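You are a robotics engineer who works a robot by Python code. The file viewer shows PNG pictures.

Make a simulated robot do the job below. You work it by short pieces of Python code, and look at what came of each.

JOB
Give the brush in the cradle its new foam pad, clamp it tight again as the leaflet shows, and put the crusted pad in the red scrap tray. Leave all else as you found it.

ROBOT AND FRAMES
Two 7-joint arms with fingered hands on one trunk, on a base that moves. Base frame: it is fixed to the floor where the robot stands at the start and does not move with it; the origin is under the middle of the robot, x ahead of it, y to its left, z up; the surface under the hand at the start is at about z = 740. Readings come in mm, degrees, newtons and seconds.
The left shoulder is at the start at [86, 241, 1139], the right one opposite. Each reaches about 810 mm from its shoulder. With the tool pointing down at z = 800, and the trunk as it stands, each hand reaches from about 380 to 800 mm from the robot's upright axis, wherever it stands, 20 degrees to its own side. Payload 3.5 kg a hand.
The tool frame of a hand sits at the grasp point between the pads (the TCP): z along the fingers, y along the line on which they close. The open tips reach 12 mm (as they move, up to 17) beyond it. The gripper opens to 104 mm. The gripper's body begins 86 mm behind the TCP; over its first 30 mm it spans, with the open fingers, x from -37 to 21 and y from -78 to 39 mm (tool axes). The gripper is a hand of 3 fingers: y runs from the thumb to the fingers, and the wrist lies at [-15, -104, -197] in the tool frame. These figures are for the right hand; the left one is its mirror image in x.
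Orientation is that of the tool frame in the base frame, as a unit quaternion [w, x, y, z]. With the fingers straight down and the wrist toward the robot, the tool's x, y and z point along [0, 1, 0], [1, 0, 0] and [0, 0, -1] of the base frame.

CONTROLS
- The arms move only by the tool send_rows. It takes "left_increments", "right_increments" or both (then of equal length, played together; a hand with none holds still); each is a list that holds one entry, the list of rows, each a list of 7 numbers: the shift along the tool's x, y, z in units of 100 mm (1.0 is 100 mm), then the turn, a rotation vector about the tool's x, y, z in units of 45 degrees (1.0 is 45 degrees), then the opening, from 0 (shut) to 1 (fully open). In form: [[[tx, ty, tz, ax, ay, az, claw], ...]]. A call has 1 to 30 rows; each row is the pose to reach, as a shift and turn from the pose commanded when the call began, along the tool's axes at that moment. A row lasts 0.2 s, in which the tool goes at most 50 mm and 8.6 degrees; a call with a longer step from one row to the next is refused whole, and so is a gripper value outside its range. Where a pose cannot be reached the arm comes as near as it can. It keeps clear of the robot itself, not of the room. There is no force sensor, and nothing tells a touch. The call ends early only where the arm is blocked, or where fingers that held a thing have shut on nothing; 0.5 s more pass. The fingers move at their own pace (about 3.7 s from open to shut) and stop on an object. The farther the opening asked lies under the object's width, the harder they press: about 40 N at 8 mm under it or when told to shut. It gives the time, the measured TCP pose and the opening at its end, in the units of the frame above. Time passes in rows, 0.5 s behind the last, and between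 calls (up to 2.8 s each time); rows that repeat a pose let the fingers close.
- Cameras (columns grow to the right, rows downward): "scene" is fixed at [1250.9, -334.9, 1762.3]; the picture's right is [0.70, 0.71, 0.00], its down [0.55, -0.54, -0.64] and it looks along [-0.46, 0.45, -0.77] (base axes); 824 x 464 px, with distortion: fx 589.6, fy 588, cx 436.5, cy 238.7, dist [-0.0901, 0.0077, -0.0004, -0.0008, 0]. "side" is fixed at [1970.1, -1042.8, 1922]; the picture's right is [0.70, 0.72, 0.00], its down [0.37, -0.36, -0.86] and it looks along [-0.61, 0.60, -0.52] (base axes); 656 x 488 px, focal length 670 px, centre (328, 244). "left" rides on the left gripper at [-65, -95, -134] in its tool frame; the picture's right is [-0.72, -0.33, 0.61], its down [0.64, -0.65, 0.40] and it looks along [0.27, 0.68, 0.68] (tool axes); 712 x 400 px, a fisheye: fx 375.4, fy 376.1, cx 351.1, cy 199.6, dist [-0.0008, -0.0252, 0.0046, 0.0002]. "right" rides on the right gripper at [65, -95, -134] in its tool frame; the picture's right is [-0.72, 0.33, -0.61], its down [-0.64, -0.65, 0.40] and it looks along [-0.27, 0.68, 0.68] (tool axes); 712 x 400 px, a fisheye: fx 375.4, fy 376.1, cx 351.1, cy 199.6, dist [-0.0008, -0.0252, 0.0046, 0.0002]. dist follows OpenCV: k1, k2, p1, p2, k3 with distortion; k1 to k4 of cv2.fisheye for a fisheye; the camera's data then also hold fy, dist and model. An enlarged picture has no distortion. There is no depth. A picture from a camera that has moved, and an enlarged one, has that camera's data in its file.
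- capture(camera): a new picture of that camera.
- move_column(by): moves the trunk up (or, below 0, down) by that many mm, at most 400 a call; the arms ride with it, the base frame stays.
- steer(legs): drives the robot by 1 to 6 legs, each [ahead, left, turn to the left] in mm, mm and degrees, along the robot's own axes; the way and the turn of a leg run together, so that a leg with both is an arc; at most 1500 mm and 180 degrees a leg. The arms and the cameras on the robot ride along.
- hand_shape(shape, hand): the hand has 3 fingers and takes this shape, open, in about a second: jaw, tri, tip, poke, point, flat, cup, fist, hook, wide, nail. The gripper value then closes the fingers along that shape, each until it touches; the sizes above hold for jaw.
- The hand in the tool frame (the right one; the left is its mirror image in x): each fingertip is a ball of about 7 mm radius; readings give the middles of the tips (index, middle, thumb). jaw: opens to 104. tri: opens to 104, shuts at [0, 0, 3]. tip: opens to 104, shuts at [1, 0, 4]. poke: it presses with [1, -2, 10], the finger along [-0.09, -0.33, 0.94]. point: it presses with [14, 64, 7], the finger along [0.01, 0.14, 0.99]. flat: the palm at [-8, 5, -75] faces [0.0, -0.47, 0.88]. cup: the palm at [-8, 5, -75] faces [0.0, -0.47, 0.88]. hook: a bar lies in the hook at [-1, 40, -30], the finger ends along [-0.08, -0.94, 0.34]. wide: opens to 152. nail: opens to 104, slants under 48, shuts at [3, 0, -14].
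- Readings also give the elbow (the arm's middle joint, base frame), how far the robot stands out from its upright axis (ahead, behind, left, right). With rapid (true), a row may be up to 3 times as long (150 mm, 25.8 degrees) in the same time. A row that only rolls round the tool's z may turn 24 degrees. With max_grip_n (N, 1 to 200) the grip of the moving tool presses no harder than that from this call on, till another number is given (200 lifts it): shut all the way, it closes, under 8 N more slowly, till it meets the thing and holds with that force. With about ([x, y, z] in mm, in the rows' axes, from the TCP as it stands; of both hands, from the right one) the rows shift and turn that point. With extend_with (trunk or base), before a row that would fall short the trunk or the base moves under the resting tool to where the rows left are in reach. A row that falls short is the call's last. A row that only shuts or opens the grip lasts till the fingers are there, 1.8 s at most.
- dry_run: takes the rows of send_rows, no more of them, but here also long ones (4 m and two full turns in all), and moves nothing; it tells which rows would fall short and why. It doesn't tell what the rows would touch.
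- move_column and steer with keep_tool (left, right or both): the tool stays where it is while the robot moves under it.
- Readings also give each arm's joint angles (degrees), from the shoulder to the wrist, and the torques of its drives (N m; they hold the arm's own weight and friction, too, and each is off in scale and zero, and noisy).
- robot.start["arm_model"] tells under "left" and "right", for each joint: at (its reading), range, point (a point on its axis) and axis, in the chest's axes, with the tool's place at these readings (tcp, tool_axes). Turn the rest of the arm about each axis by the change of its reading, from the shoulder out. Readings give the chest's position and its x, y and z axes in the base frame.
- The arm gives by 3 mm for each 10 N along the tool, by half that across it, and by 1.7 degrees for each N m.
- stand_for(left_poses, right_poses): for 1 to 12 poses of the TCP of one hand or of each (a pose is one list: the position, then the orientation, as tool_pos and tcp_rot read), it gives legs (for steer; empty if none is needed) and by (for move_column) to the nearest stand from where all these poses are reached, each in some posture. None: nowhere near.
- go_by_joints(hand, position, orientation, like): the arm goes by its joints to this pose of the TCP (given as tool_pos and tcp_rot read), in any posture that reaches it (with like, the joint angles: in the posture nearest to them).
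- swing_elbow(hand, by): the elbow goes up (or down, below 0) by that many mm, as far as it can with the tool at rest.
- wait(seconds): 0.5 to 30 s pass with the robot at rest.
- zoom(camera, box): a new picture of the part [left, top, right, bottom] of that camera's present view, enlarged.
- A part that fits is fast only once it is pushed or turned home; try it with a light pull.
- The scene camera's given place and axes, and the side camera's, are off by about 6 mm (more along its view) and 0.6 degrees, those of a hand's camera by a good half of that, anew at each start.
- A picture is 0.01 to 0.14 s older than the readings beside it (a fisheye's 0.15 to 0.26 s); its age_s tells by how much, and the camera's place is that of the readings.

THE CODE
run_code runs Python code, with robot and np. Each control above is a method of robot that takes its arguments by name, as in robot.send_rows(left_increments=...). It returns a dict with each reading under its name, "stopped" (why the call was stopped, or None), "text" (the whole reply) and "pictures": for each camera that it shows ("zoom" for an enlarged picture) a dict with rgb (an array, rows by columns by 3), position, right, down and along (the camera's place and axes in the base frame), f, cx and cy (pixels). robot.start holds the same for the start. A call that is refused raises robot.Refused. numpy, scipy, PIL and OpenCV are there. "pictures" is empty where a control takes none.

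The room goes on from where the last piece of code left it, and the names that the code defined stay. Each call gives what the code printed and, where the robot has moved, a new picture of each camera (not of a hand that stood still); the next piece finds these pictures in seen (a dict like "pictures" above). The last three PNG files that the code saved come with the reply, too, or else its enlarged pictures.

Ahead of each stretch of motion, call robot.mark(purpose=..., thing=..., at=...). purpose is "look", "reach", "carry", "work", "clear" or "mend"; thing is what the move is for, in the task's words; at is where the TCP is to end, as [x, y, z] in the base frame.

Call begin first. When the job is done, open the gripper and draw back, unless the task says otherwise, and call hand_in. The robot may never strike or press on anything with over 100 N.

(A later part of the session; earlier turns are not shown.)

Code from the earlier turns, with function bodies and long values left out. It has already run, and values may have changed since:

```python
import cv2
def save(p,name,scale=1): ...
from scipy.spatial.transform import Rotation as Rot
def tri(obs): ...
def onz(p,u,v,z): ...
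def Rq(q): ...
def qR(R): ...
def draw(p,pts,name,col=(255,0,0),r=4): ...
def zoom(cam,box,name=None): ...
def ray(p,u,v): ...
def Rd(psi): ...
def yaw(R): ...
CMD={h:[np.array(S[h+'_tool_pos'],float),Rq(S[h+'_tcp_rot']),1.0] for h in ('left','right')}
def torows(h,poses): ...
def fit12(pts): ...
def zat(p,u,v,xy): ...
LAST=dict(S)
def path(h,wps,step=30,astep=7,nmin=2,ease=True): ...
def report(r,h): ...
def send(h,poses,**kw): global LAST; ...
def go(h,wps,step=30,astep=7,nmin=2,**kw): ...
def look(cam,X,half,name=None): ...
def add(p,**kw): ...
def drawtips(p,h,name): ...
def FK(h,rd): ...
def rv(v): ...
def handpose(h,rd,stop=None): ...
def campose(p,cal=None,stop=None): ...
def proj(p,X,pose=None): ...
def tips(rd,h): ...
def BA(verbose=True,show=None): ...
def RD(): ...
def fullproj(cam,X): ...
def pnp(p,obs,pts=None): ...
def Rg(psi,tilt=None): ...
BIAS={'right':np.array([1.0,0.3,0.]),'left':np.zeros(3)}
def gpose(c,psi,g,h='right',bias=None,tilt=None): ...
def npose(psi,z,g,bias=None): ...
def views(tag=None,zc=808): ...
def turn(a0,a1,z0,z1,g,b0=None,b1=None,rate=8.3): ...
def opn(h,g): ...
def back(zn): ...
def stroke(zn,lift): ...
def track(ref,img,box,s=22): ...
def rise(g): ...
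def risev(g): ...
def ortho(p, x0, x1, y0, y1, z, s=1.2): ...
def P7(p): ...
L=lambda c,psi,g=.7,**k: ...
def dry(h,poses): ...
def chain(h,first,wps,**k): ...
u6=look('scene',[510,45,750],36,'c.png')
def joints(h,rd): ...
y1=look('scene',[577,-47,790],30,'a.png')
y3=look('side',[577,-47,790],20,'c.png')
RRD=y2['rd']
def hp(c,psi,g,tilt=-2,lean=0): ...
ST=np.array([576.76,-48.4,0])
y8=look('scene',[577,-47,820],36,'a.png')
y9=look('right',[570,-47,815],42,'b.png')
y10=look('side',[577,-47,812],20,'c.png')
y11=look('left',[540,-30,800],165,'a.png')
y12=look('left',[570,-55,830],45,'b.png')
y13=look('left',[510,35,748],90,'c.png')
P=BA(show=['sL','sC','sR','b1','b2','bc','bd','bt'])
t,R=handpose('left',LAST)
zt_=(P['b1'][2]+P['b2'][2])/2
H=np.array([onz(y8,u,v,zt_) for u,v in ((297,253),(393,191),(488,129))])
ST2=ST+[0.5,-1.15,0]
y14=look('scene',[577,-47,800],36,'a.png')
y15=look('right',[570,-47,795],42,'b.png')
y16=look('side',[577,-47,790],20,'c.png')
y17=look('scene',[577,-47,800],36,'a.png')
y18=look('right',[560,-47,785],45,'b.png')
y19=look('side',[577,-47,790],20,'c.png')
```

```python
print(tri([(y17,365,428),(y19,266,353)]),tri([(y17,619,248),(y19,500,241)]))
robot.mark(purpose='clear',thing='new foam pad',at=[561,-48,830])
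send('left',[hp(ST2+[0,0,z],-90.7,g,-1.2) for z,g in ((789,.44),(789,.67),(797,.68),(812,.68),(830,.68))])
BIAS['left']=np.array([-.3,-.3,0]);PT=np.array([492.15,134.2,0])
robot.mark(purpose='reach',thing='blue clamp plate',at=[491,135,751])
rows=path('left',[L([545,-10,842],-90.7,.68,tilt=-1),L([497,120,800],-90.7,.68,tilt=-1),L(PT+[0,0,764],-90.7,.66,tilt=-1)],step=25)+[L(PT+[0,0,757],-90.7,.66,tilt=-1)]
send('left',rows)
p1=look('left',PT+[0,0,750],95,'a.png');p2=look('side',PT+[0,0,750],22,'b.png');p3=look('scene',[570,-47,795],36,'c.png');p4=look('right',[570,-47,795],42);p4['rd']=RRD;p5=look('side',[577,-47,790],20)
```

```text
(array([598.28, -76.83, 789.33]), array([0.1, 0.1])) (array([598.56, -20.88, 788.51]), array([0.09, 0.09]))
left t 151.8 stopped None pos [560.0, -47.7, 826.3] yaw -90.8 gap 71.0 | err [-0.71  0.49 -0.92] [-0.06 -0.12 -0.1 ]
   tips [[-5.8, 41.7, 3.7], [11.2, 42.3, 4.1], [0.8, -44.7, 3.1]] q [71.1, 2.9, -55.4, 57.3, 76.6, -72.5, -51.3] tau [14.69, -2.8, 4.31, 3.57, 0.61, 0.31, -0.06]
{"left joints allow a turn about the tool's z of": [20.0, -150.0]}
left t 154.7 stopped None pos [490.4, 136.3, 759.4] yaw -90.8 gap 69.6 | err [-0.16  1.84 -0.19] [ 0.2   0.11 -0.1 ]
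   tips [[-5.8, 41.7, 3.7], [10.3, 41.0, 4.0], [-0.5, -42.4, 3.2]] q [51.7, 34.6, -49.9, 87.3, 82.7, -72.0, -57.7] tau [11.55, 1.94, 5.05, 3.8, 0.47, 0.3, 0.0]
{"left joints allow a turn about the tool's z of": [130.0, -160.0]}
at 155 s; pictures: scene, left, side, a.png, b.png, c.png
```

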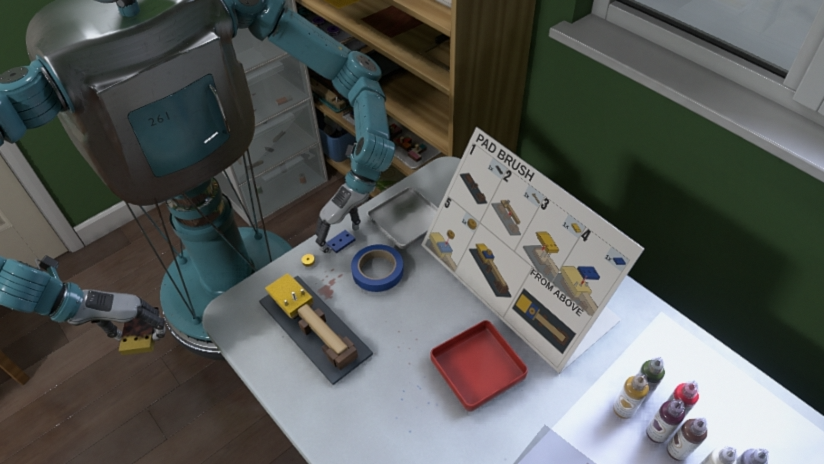

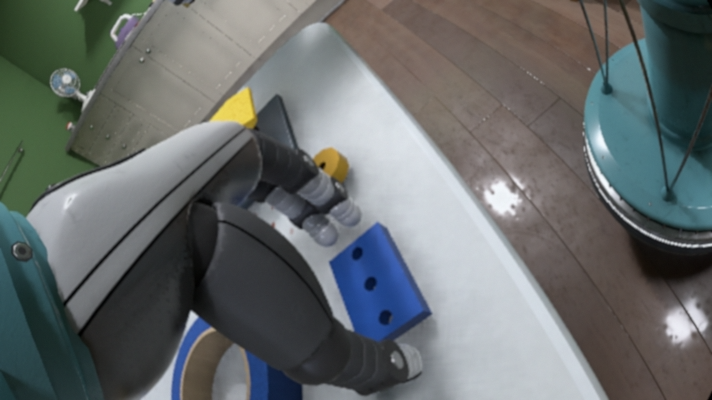

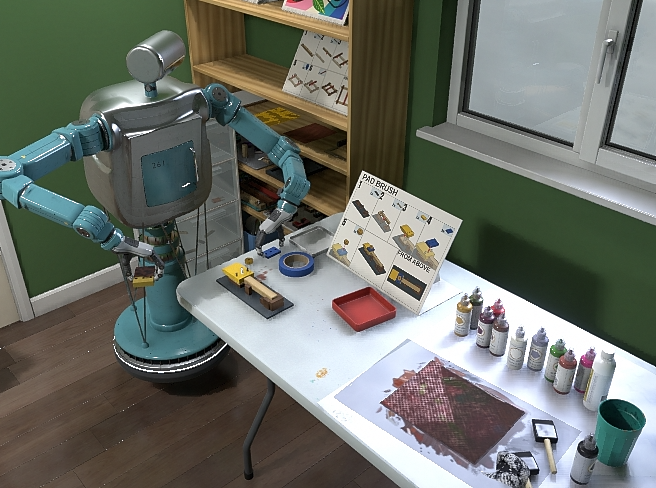

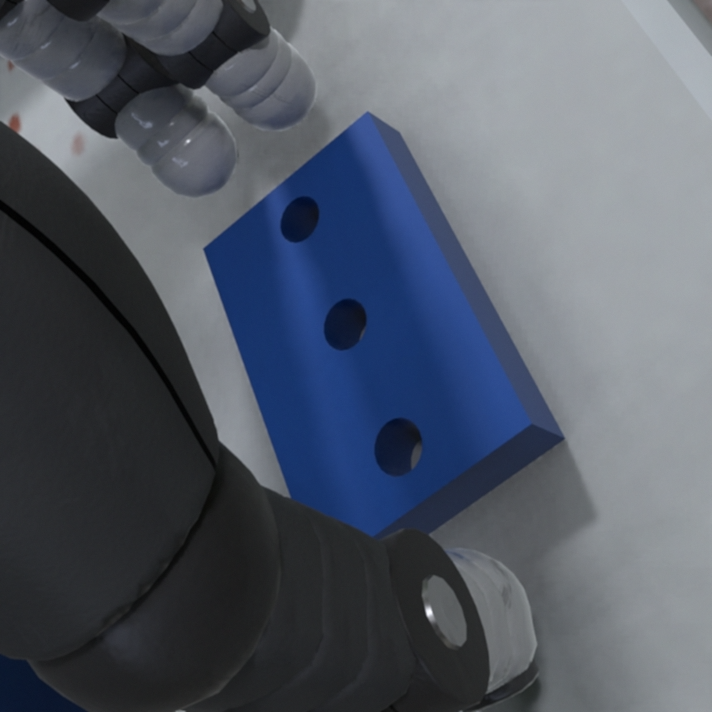

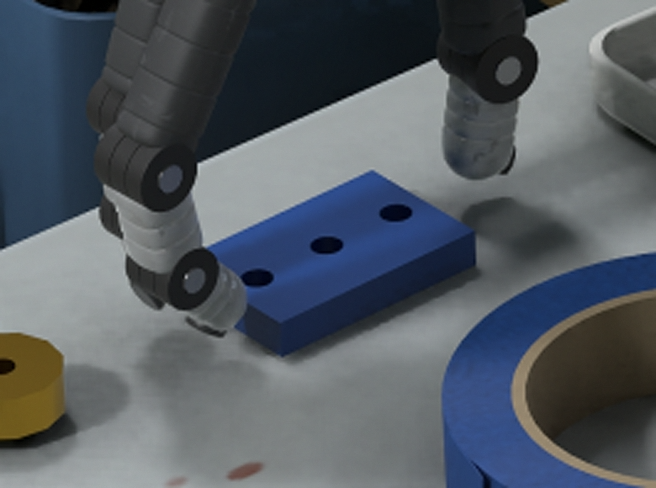

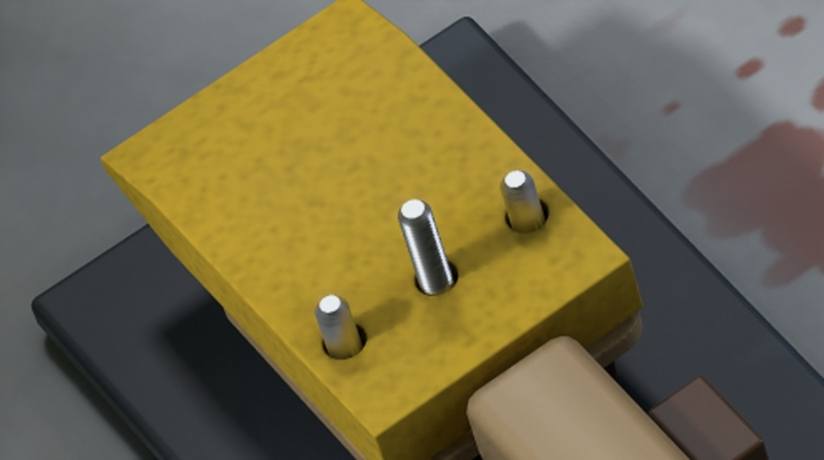

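```python
o=dict(t1=(300,219),t2=(345,324),t3=(398,446),ta=(368,111),tb=(203,249),td=(531,422));t,R=pnp(p1,o);add(p1,**o)
e=t-CMD['left'][0];BIAS['left']=-e*[1,1,0];print(BIAS);assert np.abs(e).max()<2.5
send('left',[L(PT+[0,0,z],-90.7,g,tilt=-1) for z,g in ((754,.64),(751,.62),(749.2,.61),(749.2,.61),(749.2,.42))],max_grip_n=10)
p6=look('left',PT+[0,0,750],95,'a.png');p7=look('side',PT+[0,0,750],22,'b.png')
```

```text
stop corr [-0.09  0.16 -0.17 -0.05 -0.01 -0.05] rms 0.1010535627474086 true [490.31 136.46 759.23] yaw -90.85333157779849 vs cmd [-0.24  2.   -0.36]
{'right': array([ 0.6,  0.9, -1.5]), 'left': array([ 0.24, -2.  ,  0.  ])}
left t 156.8 stopped None pos [493.0, 133.6, 752.8] yaw -90.7 gap 50.9 | err [1.9  0.84 1.01] [0.2  0.11 0.01]
   tips [[-5.9, 31.8, 4.2], [11.7, 33.3, 3.7], [0.4, -34.3, 3.2]] q [51.5, 33.7, -50.3, 85.9, 82.2, -71.4, -58.4] tau [10.37, 1.49, 4.17, 3.36, 0.4, 0.15, 0.01]
{"left joints allow a turn about the tool's z of": [130.0, -160.0]}
at 157 s; pictures: scene, left, side, a.png, b.png
```

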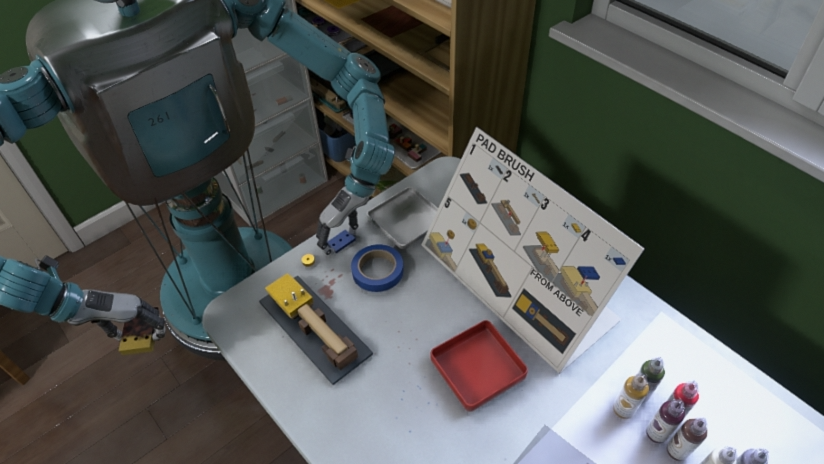

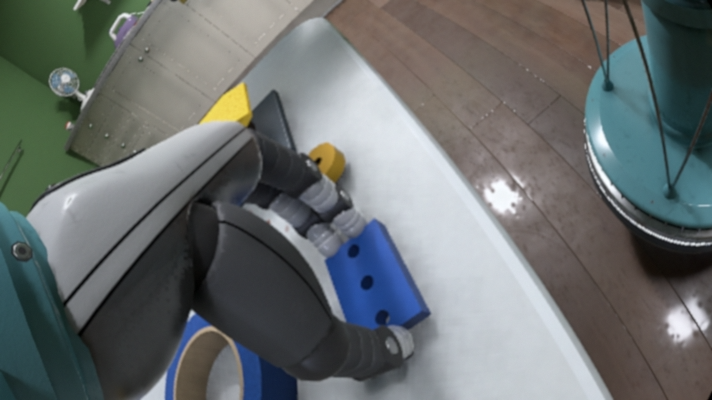

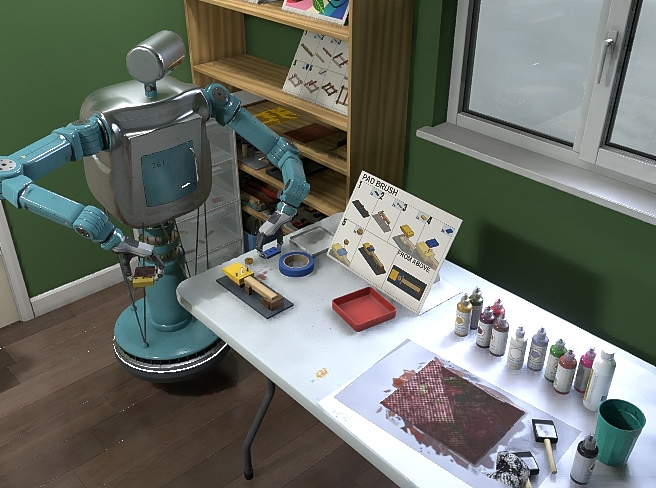

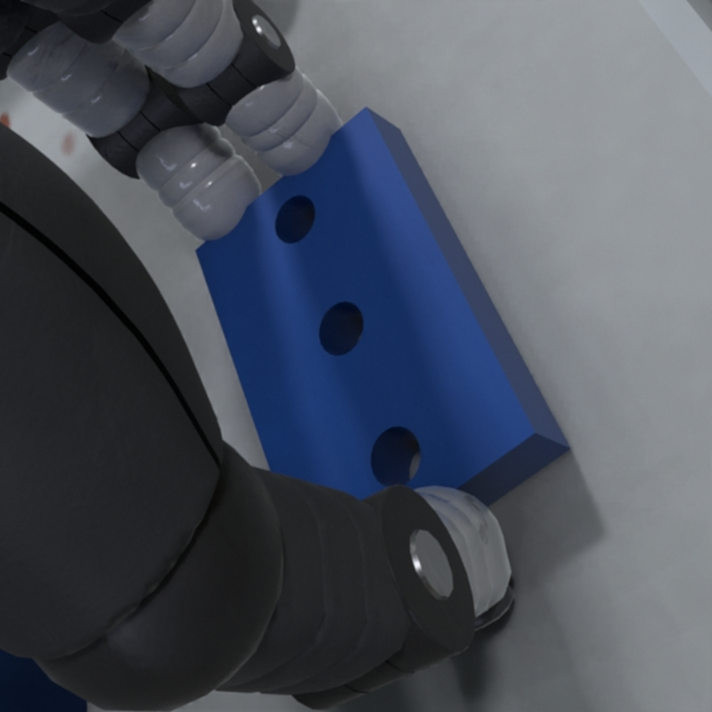

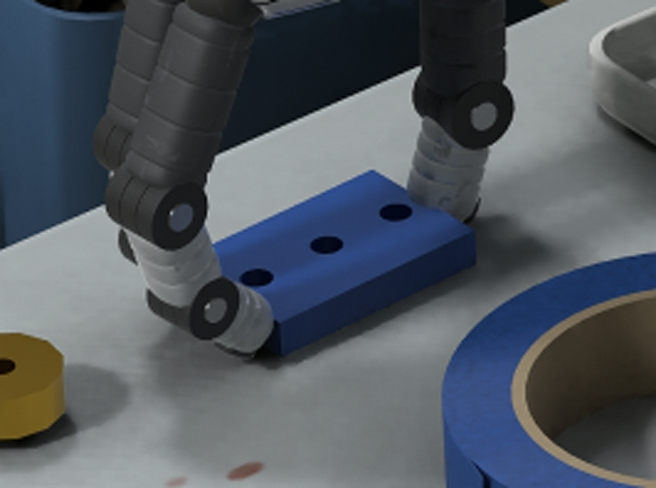

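```python
o=dict(t1=(295,219),t2=(341,328),t3=(395,456),ta=(366,106),tb=(196,250),td=(535,432));t,R=pnp(p6,o)
print('plate top in tool',R.T@(P['t2']-t))
robot.mark(purpose='carry',thing='blue clamp plate, onto the pins',at=[576,-48,801])
send('left',[L(PT+[0,0,z],-90.7,.42,tilt=-1) for z in (752,757,764)])
p8=look('left',PT+[0,0,763.5],95,'a.png');p9=look('side',PT+[0,0,750],22,'b.png')
for bx in ((270,190,320,250),(340,95,410,150),(500,400,580,470),(365,420,425,485)): print(track(p6,p8,bx,30),p6['f'],p8['f'])
```

```text
stop corr [-0.83 -0.04 -0.41 -0.05 -0.04 -0.01] rms 0.07472353051648084 true [492.17 133.56 752.39] yaw -90.69595793868743 vs cmd [1.07 0.8  0.6 ]
plate top in tool [ 0.08 -0.32  2.8 ]
left t 157.9 stopped None pos [491.5, 133.5, 766.8] yaw -90.7 gap 49.9 | err [0.4  0.74 0.21] [0.2  0.11 0.01]
   tips [[-5.9, 31.8, 4.2], [11.2, 31.5, 3.8], [0.4, -34.3, 3.2]] q [52.3, 34.4, -49.8, 87.8, 82.5, -72.6, -56.7] tau [11.5, 1.49, 5.42, 3.26, 0.63, 0.3, -0.05]
{"left joints allow a turn about the tool's z of": [130.0, -160.0]}
(array([2.34, 2.31], dtype=float32), 0.987260639667511) 1262.8 1259.8
(array([2.5 , 3.09], dtype=float32), 0.9836029410362244) 1262.8 1259.8
(array([16.67, -2.88], dtype=float32), 0.9047486186027527) 1262.8 1259.8
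(array([4.56, 3.82], dtype=float32), 0.8583930730819702) 1262.8 1259.8
at 158 s; pictures: scene, left, side, a.png, b.png
```

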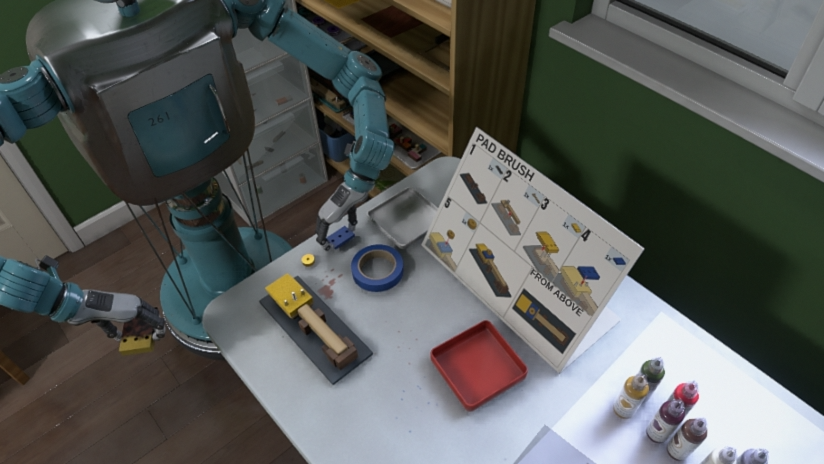

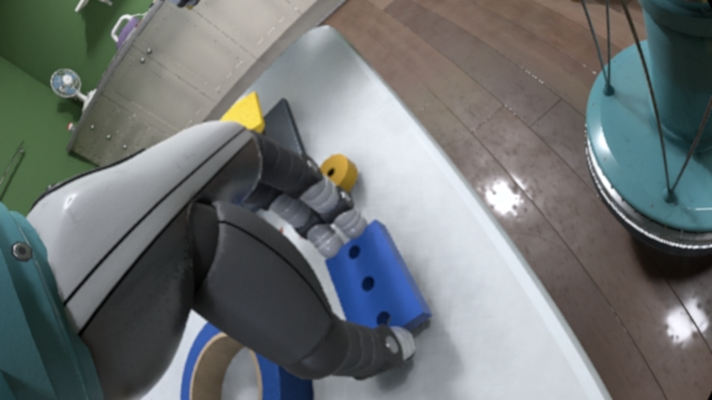

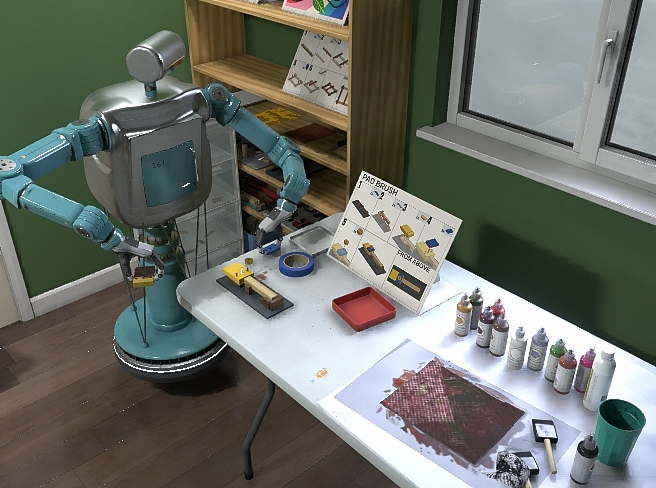

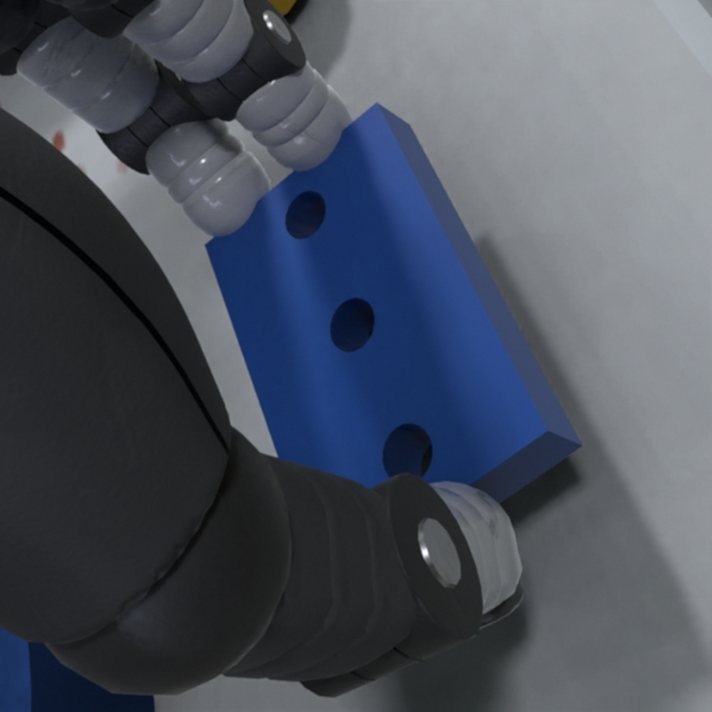

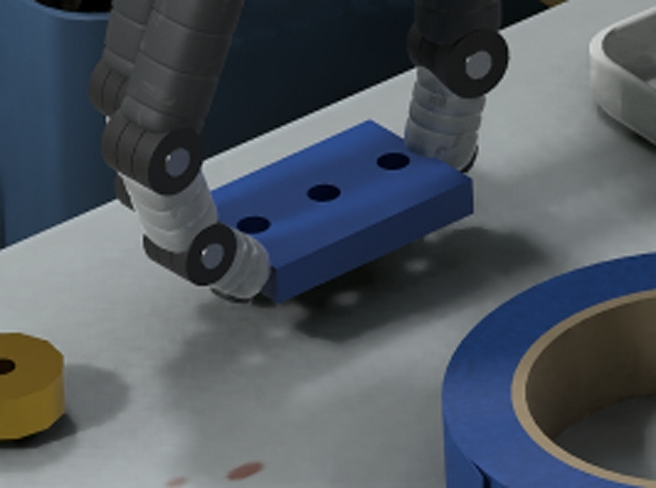

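```python
LAST=robot.wait(seconds=0.8)
p10=look('left',PT+[0,0,763.5],95)
d=[track(p8,p10,bx,12)[0] for bx in ((280,185,330,245),(325,295,380,355),(380,420,436,470))];print(d)
assert np.abs(d).max()<.7
HOLE=np.array([0.1,-0.3,3.2])
# true minus commanded pose at the brush, as found with the pad
EB=np.array([-.3,0.,-1.2])
SC=np.array([*onz(p3,414,209,810.55)[:2],0]);print(SC,onz(y1,385,157,810.55),P['sC'])
SC=SC+(P['sC']-onz(y1,385,157,810.55))*[1,1,0]
go('left',[hp([500,120,805],-91,.42,-1),hp([560,5,842],-91.6,.42,-.8),hp([576,-44,836],-91.9,.42,-.7),hp(SC-EB+[0,0,825],-91.9,.42,-.7)],step=20)
p11=look('scene',[577,-47,810],36,'a.png');p12=look('right',[570,-47,810],38,'b.png');p12['rd']=RRD;p13=look('left',[577,-47,820],95,'c.png');p14=look('side',[577,-47,805],20);p15=look('left',[510,35,748],90)
```

```text
[array([ 0.08, -0.31], dtype=float32), array([ 0.01, -0.41], dtype=float32), array([-0.08, -0.58], dtype=float32)]
[577.09 -48.42   0.  ] [576.75 -48.48 810.55] [577.06 -48.7  810.59]
left t 161.8 stopped None pos [579.1, -47.3, 827.2] yaw -91.9 gap 49.9 | err [ 1.51  1.6  -2.2 ] [ 0.24  0.1  -0.05]
   tips [[-5.9, 31.8, 4.2], [11.2, 31.5, 3.8], [0.4, -34.3, 3.2]] q [74.2, -1.3, -54.0, 46.9, 77.2, -73.6, -57.6] tau [14.58, -1.86, 3.81, 4.32, 0.5, 0.39, 0.01]
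{"left joints allow a turn about the tool's z of": [10.0, -140.0]}
at 162 s; pictures: scene, left, side, a.png, b.png, c.png
```

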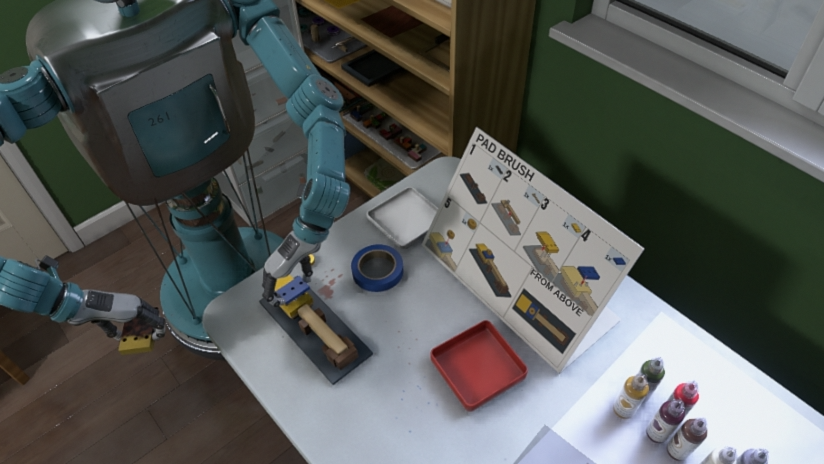

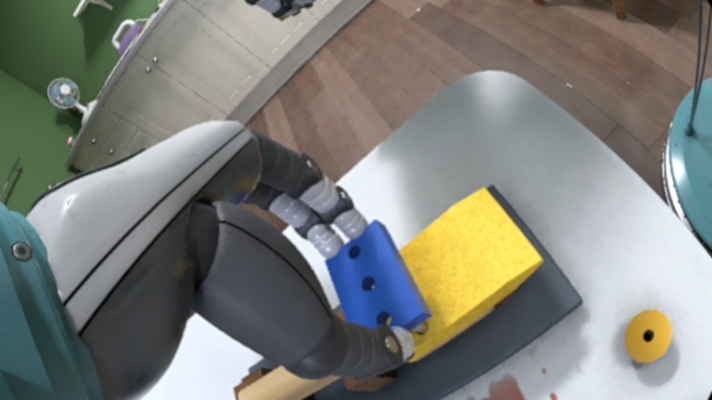

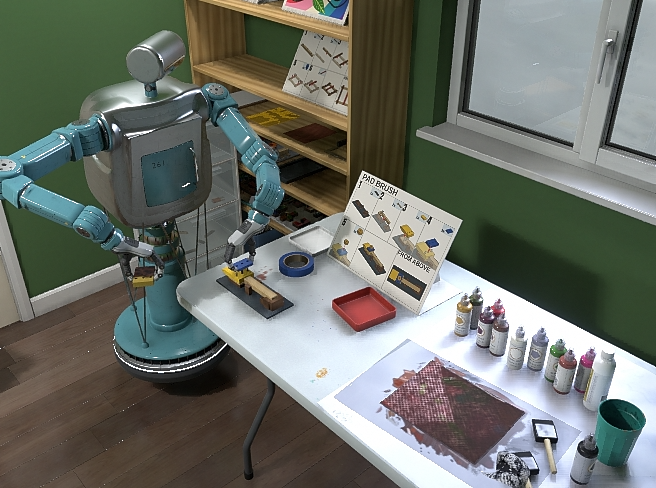

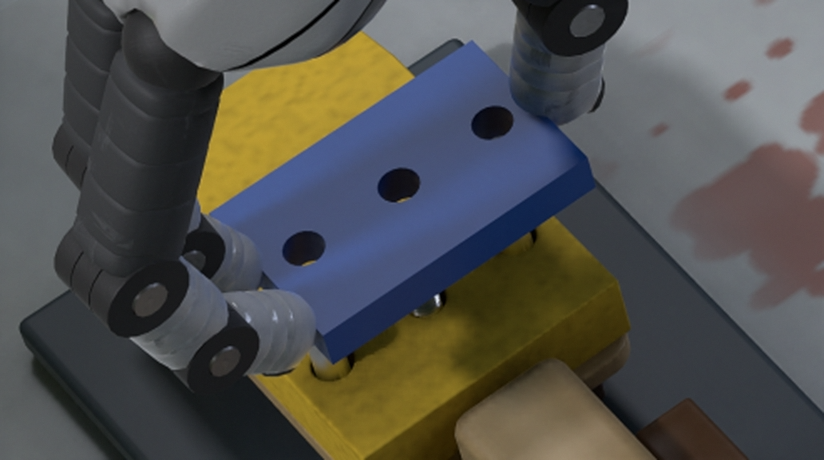

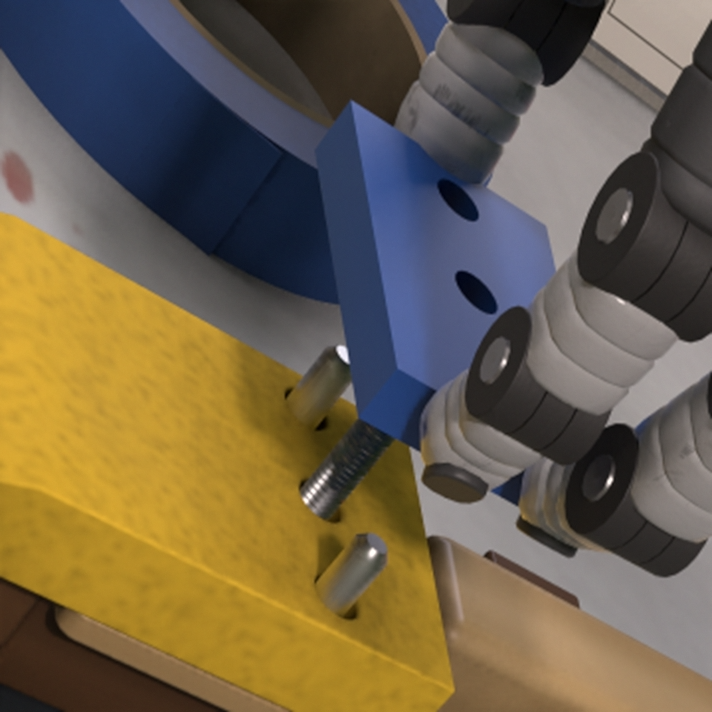

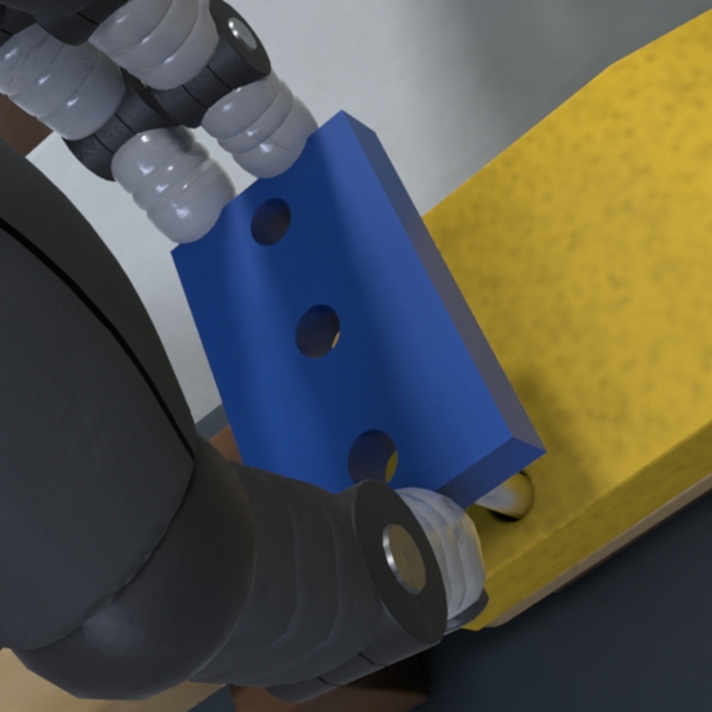

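```python
def blob(p,X,r=14,th=225):
    u=proj(p,X).astype(int);im=p['rgb'][u[1]-r:u[1]+r,u[0]-r:u[0]+r].min(-1)>th
    yy,xx=np.nonzero(im);return (u[0]-r+xx.mean(),u[1]-r+yy.mean()) if len(xx) else None
for n in ('sL','sC','sR'):
    a_,b_=blob(p3,P[n]),blob(p4,P[n],16,175);print(n,a_,b_, tri([(p3,*a_),(p4,*b_)]) if b_ else None)
print('sR',tri([(p3,329,303),(p12,376,543)]))
Q={}
for n,o in dict(h2=[(p11,398,185),(p12,476,291)],h3=[(p11,492,123),(p12,458,199)],d=[(p11,472,40),(p12,352,100)],c=[(p11,587,157),(p12,546,227)]).items(): Q[n]=tri(o)[0];print(n,tri(o))
print('h1',onz(p11,304,248,Q['h2'][2]),'a',onz(p12,397,369,Q['h2'][2]),'b',onz(p11,325,335,Q['h2'][2]))
save(p14,'a.png')
```

```text
sL (np.float64(514.7604166666666), np.float64(178.73958333333334)) (np.float64(405.79467680608366), np.float64(286.3916349809886)) (array([577.94, -28.73, 801.09]), array([0.02, 0.02]))
sC (np.float64(412.4453125), np.float64(208.671875)) (np.float64(458.0291005291005), np.float64(328.7645502645503)) (array([577.05, -48.69, 810.77]), array([0.06, 0.06]))
sR (np.float64(329.46039603960395), np.float64(303.5049504950495)) (np.float64(432.0943396226415), np.float64(476.811320754717)) (array([576.25, -68.83, 800.08]), array([0.49, 0.49]))
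sR (array([576.48, -68.73, 801.22]), array([0.02, 0.02]))
h2 (array([578.99, -46.54, 828.04]), array([1.91, 1.91]))
h3 (array([579.79, -26.6 , 828.13]), array([1.96, 1.96]))
d (array([562.25, -18.04, 828.1 ]), array([1.9, 1.9]))
c (array([598.13, -19.39, 828.25]), array([1.74, 1.74]))
h1 [580.13 -67.82 828.04] a [559.61 -71.85 828.04] b [597.86 -76.12 828.04]
at 162 s; pictures: a.png
```

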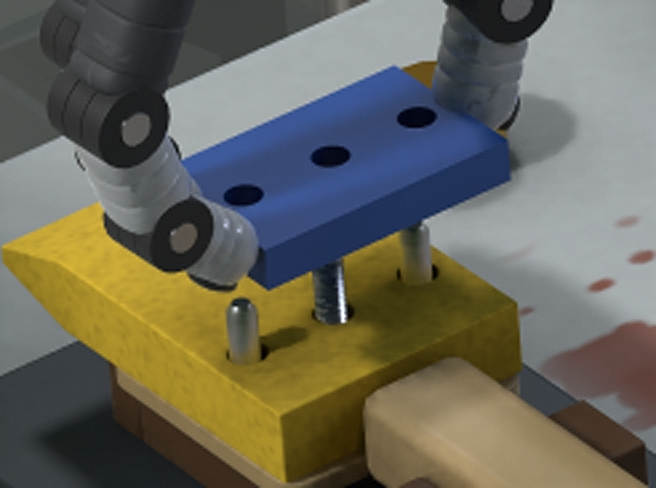

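```python
for n in ('spot1','spot2'): print(n,proj(p11,P[n]),proj(p3,P[n]),proj(y17,P[n]),proj(p14,P[n]))
for p in (p11,p3,y17,y14,p12,p4,y9): print({k:p[k] for k in ('f','cx','cy','position')})
for o in ([(p11,398,185),(p14,330,156)],[(p12,476,291),(p14,330,156)],[(p13,318,331),(p14,330,156)],[(p13,318,331),(p11,398,185)],[(p13,318,331),(p12,476,291)]): print([x[0]['cam'] for x in o],tri(o))
```

```text
spot1 [779.34  47.95] [791.34  25.85] [779.94  14.85] [640.68 255.84]
spot2 [736.75  90.  ] [748.75  67.9 ] [737.35  56.9 ] [599.74 284.06]
{'f': 6490.8, 'cx': 1991.0, 'cy': -368.8, 'position': array([1250.9, -334.9, 1762.3])}
{'f': 6490.8, 'cx': 2003.0, 'cy': -390.9, 'position': array([1250.9, -334.9, 1762.3])}
{'f': 6490.8, 'cx': 1991.6, 'cy': -401.9, 'position': array([1250.9, -334.9, 1762.3])}
{'f': 6490.8, 'cx': 1991.6, 'cy': -401.9, 'position': array([1250.9, -334.9, 1762.3])}
{'f': 2656.1, 'cx': 499.5, 'cy': 1597.7, 'position': array([ 378.4, -363.4,  993.1])}
{'f': 2587.1, 'cx': 557.5, 'cy': 1495.5, 'position': array([ 378.3, -363.4,  993.2])}
{'f': 2578.7, 'cx': 472.8, 'cy': 1531.0, 'position': array([ 378.3, -363.1,  993.4])}
['scene', 'side'] (array([578.62, -47.11, 824.95]), array([0.05, 0.05]))
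['right', 'side'] (array([578.7 , -46.24, 827.16]), array([2.23, 2.23]))
['left', 'side'] (array([578.57, -46.36, 824.48]), array([0.55, 0.55]))
['left', 'scene'] (array([578.63, -46.54, 824.35]), array([0.62, 0.62]))
['left', 'right'] (array([578.08, -43.94, 828.06]), array([0.8, 0.8]))
at 162 s; pictures: none, as the robot has not moved
```

```python
LAST=robot.wait(seconds=0.5);report(LAST,'left')
p11b=look('scene',[577,-47,810],36,'a.png');p12b=look('right',[570,-47,810],38,'b.png');p12b['rd']=RRD;p14b=look('side',[577,-47,805],20)
def follow(p,q,uv,r=22,s=40):
    d,m=track(p,q,(int(uv[0]-r),int(uv[1]-r),int(uv[0]+r),int(uv[1]+r)),s);return (q,uv[0]+d[0]+q['cx']-p['cx'],uv[1]+d[1]+q['cy']-p['cy'])
for n,o in dict(h2=[(398,185),(476,291),(330,156)],h3=[(492,123),(458,199),(417,117)],d=[(472,40),(352,100),(395,66)],h1=[(304,248),None,(243,195)]).items():
    ob=[follow(a_,b_,uv) for (a_,b_),uv in zip(((p11,p11b),(p12,p12b),(p14,p14b)),o) if uv];Q[n]=tri(ob)[0];print(n,tri(ob),[np.round(x[1:],1) for x in ob])
```

```text
left t 162.3 stopped None pos [578.9, -47.3, 827.3] yaw -91.8 gap 49.9 | err [ 1.31  1.6  -2.1 ] [0.36 0.1  0.07]
   tips [[-5.9, 31.8, 4.2], [11.2, 31.5, 3.8], [0.4, -34.3, 3.2]] q [74.1, -1.2, -54.0, 47.1, 77.2, -73.6, -57.5] tau [14.71, -1.85, 3.75, 4.36, 0.55, 0.31, 0.0]
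h2 (array([578.77, -47.16, 825.39]), array([0.04, 0.1 , 0.13])) [array([398.1, 184.1], dtype=float32), array([466.6, 321.4], dtype=float32), array([329.8, 155.1], dtype=float32)]
h3 (array([579.62, -27.1 , 825.45]), array([0.06, 0.12, 0.11])) [array([492., 122.], dtype=float32), array([448.7, 229.2], dtype=float32), array([416.8, 116.2], dtype=float32)]
d (array([562.21, -18.62, 825.3 ]), array([0.14, 0.18, 0.3 ])) [array([472. ,  39.7], dtype=float32), array([343.9, 132. ], dtype=float32), array([394.8,  65.6], dtype=float32)]
h1 (array([577.68, -66.85, 824.89]), array([0.07, 0.07])) [array([304.1, 247.1], dtype=float32), array([242.7, 194.1], dtype=float32)]
at 162 s; pictures: scene, side, a.png, b.png
```

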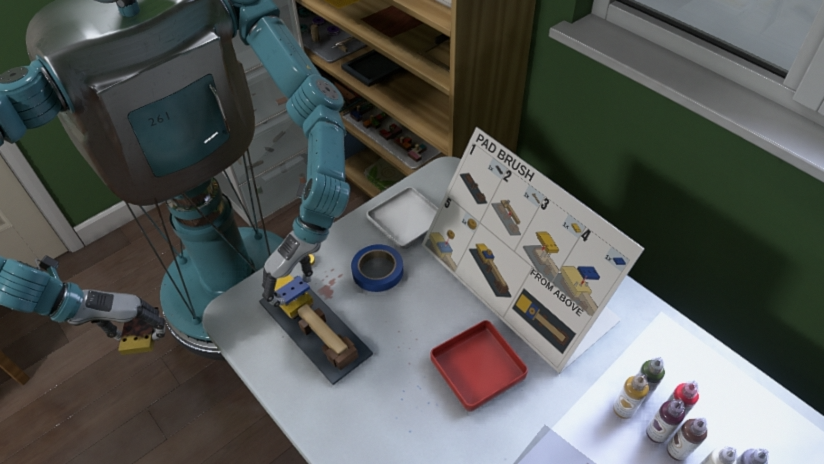

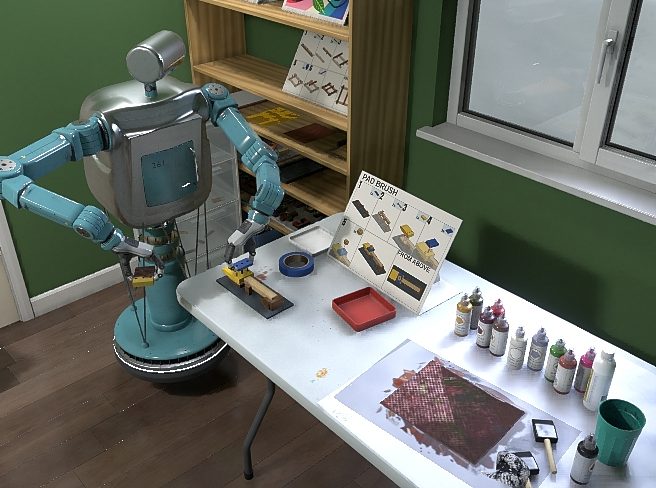

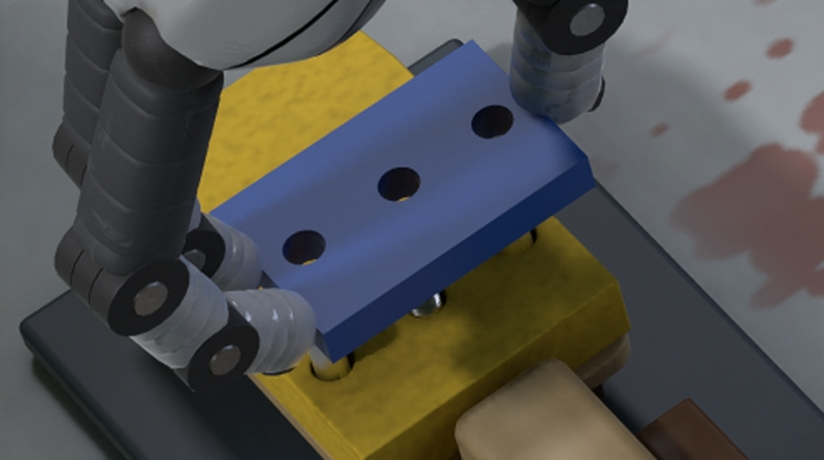

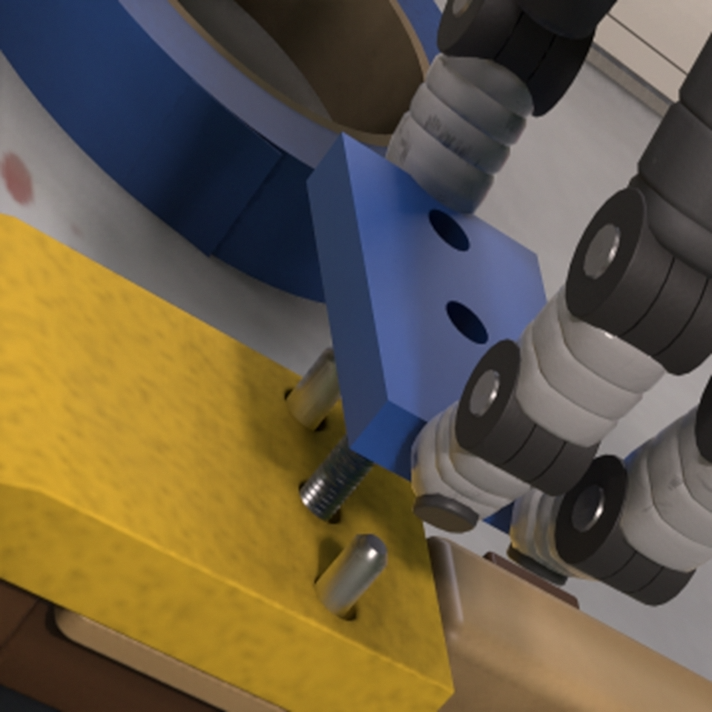

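```python
S3=SC-EB*[1,1,0]+[-1.65,-1.6,0]
send('left',[hp(S3+[0,0,z],-91.6,.42,-.8) for z in (825,823.5,821.5,818,814,810,807,806)])
p16=look('scene',[577,-47,800],36,'a.png');p17=look('side',[577,-47,795],20,'b.png')
```

```text
left t 164.2 stopped None pos [576.3, -49.5, 807.1] yaw -91.5 gap 49.9 | err [ 0.35  1.   -2.1 ] [0.12 0.22 0.11]
   tips [[-5.9, 31.8, 4.2], [11.2, 31.5, 3.8], [0.4, -34.3, 3.2]] q [72.6, -2.0, -54.0, 45.0, 76.8, -71.8, -59.5] tau [14.4, -2.69, 3.37, 4.29, 0.54, 0.36, -0.02]
{"left joints allow a turn about the tool's z of": [10.0, -140.0]}
at 164 s; pictures: scene, left, side, a.png, b.png
```

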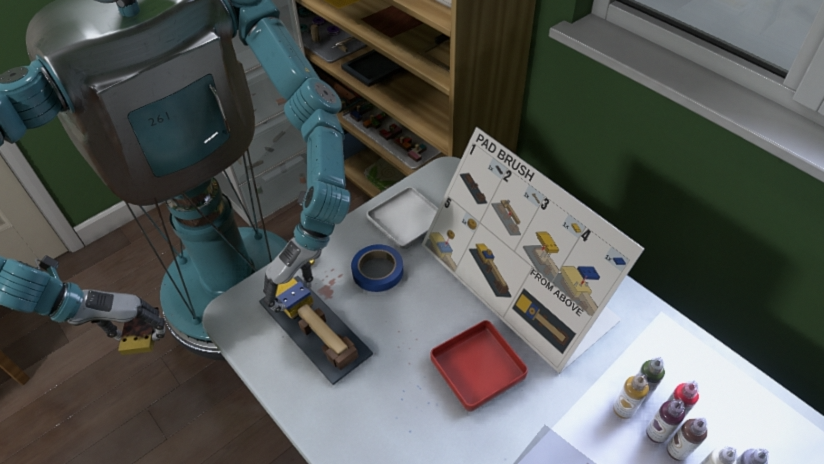

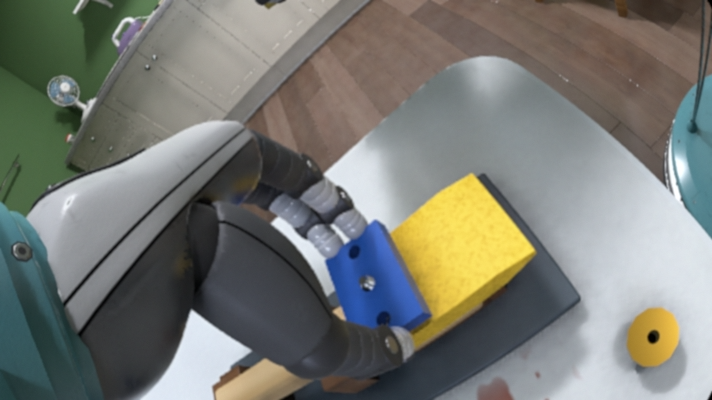

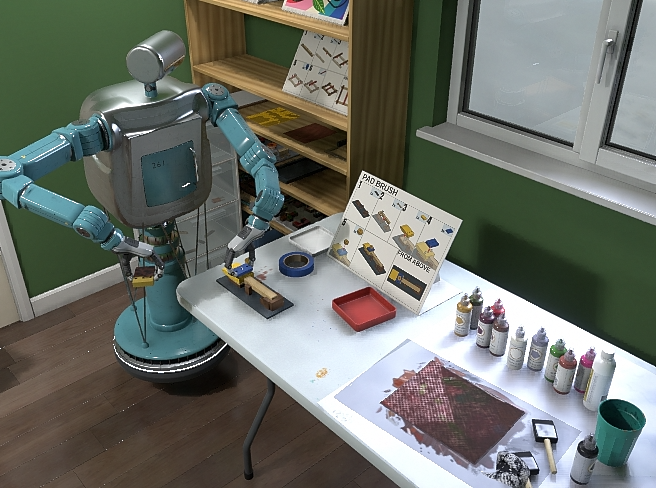

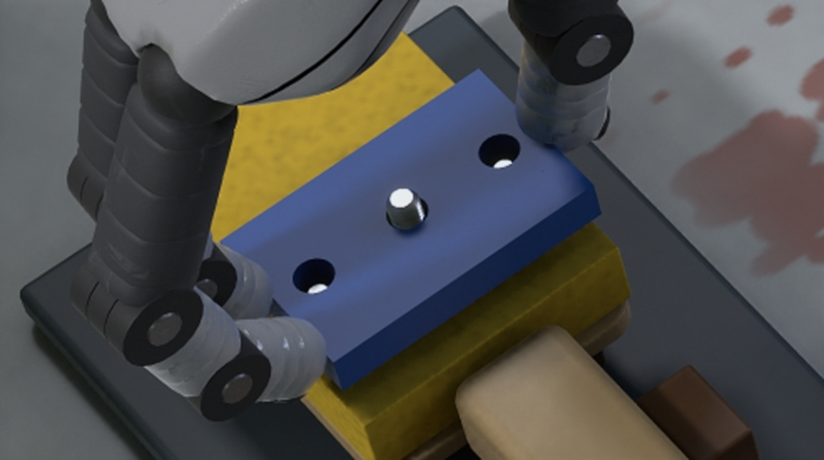

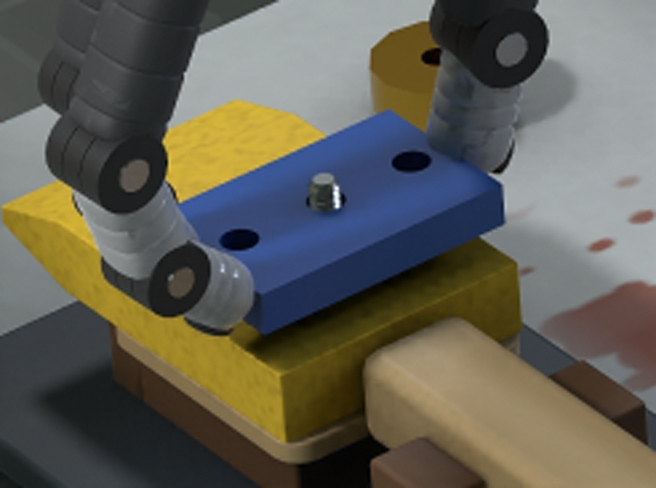

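```python
send('left',[hp(S3+[0,0,z],-91.6,.42,-.8) for z in (804,801,799,798.2)])
p18=look('scene',[577,-47,800],36,'a.png');p19=look('side',[577,-47,795],20,'b.png')
q1=look('scene',P['nutT'],22,'c.png')
im=u6['rgb'].astype(int);m=((im[...,0]>190)&(im[...,2]<130)).astype(np.uint8)
c=max(cv2.findContours(m,cv2.RETR_EXTERNAL,cv2.CHAIN_APPROX_NONE)[0],key=cv2.contourArea)[:,0]
print(fit12(np.array([onz(u6,u,v,P['nutT'][2]) for u,v in c])[:,:2]),P['nutT'],proj(q1,P['nutT']))
TILT=-3.5
NT=P['nutT']*[1,1,0]
r=dry('left',[L([577,-48,835],-91),L([530,0,830],-55),L(NT+[0,0,780],-20),L(NT+[0,0,750],-20),L(NT+[0,0,800],-15),L([540,-10,840],15),L([577,-48,835],45),L([577,-48,812],45),L([577,-48,808],50),L([577,-48,808],55),L([577,-48,808],60)]+[L([577,-48,808],a) for a in range(45,-116,-10)])
```

```text
left t 165.3 stopped None pos [577.0, -49.4, 802.2] yaw -91.5 gap 50.1 | err [1.05 1.1  0.8 ] [0.23 0.22 0.11]
   tips [[-5.9, 31.8, 4.2], [11.2, 33.3, 4.4], [0.4, -34.3, 3.2]] q [73.9, -1.2, -59.2, 44.1, 81.6, -69.0, -59.8] tau [15.14, -2.03, 3.37, 4.09, 0.6, 0.34, 0.02]
{"left joints allow a turn about the tool's z of": [10.0, -140.0]}
(array([487.24,  45.58,  13.34,  19.53]), np.float64(0.0744009537245744)) [487.38  45.62 754.87] [411.02 228.96]
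left hand would fall short: row 10, 11, 28 (row 10: joint 2 at its end (1 is at the shoulder); short by 0.0 mm and 4.0 degrees; the last pose is in reach with the trunk moved by -150.0 mm; with extend_with the robot looks for a place from which the rows are in reach)
at 165 s; pictures: scene, left, side, a.png, b.png, c.png
```

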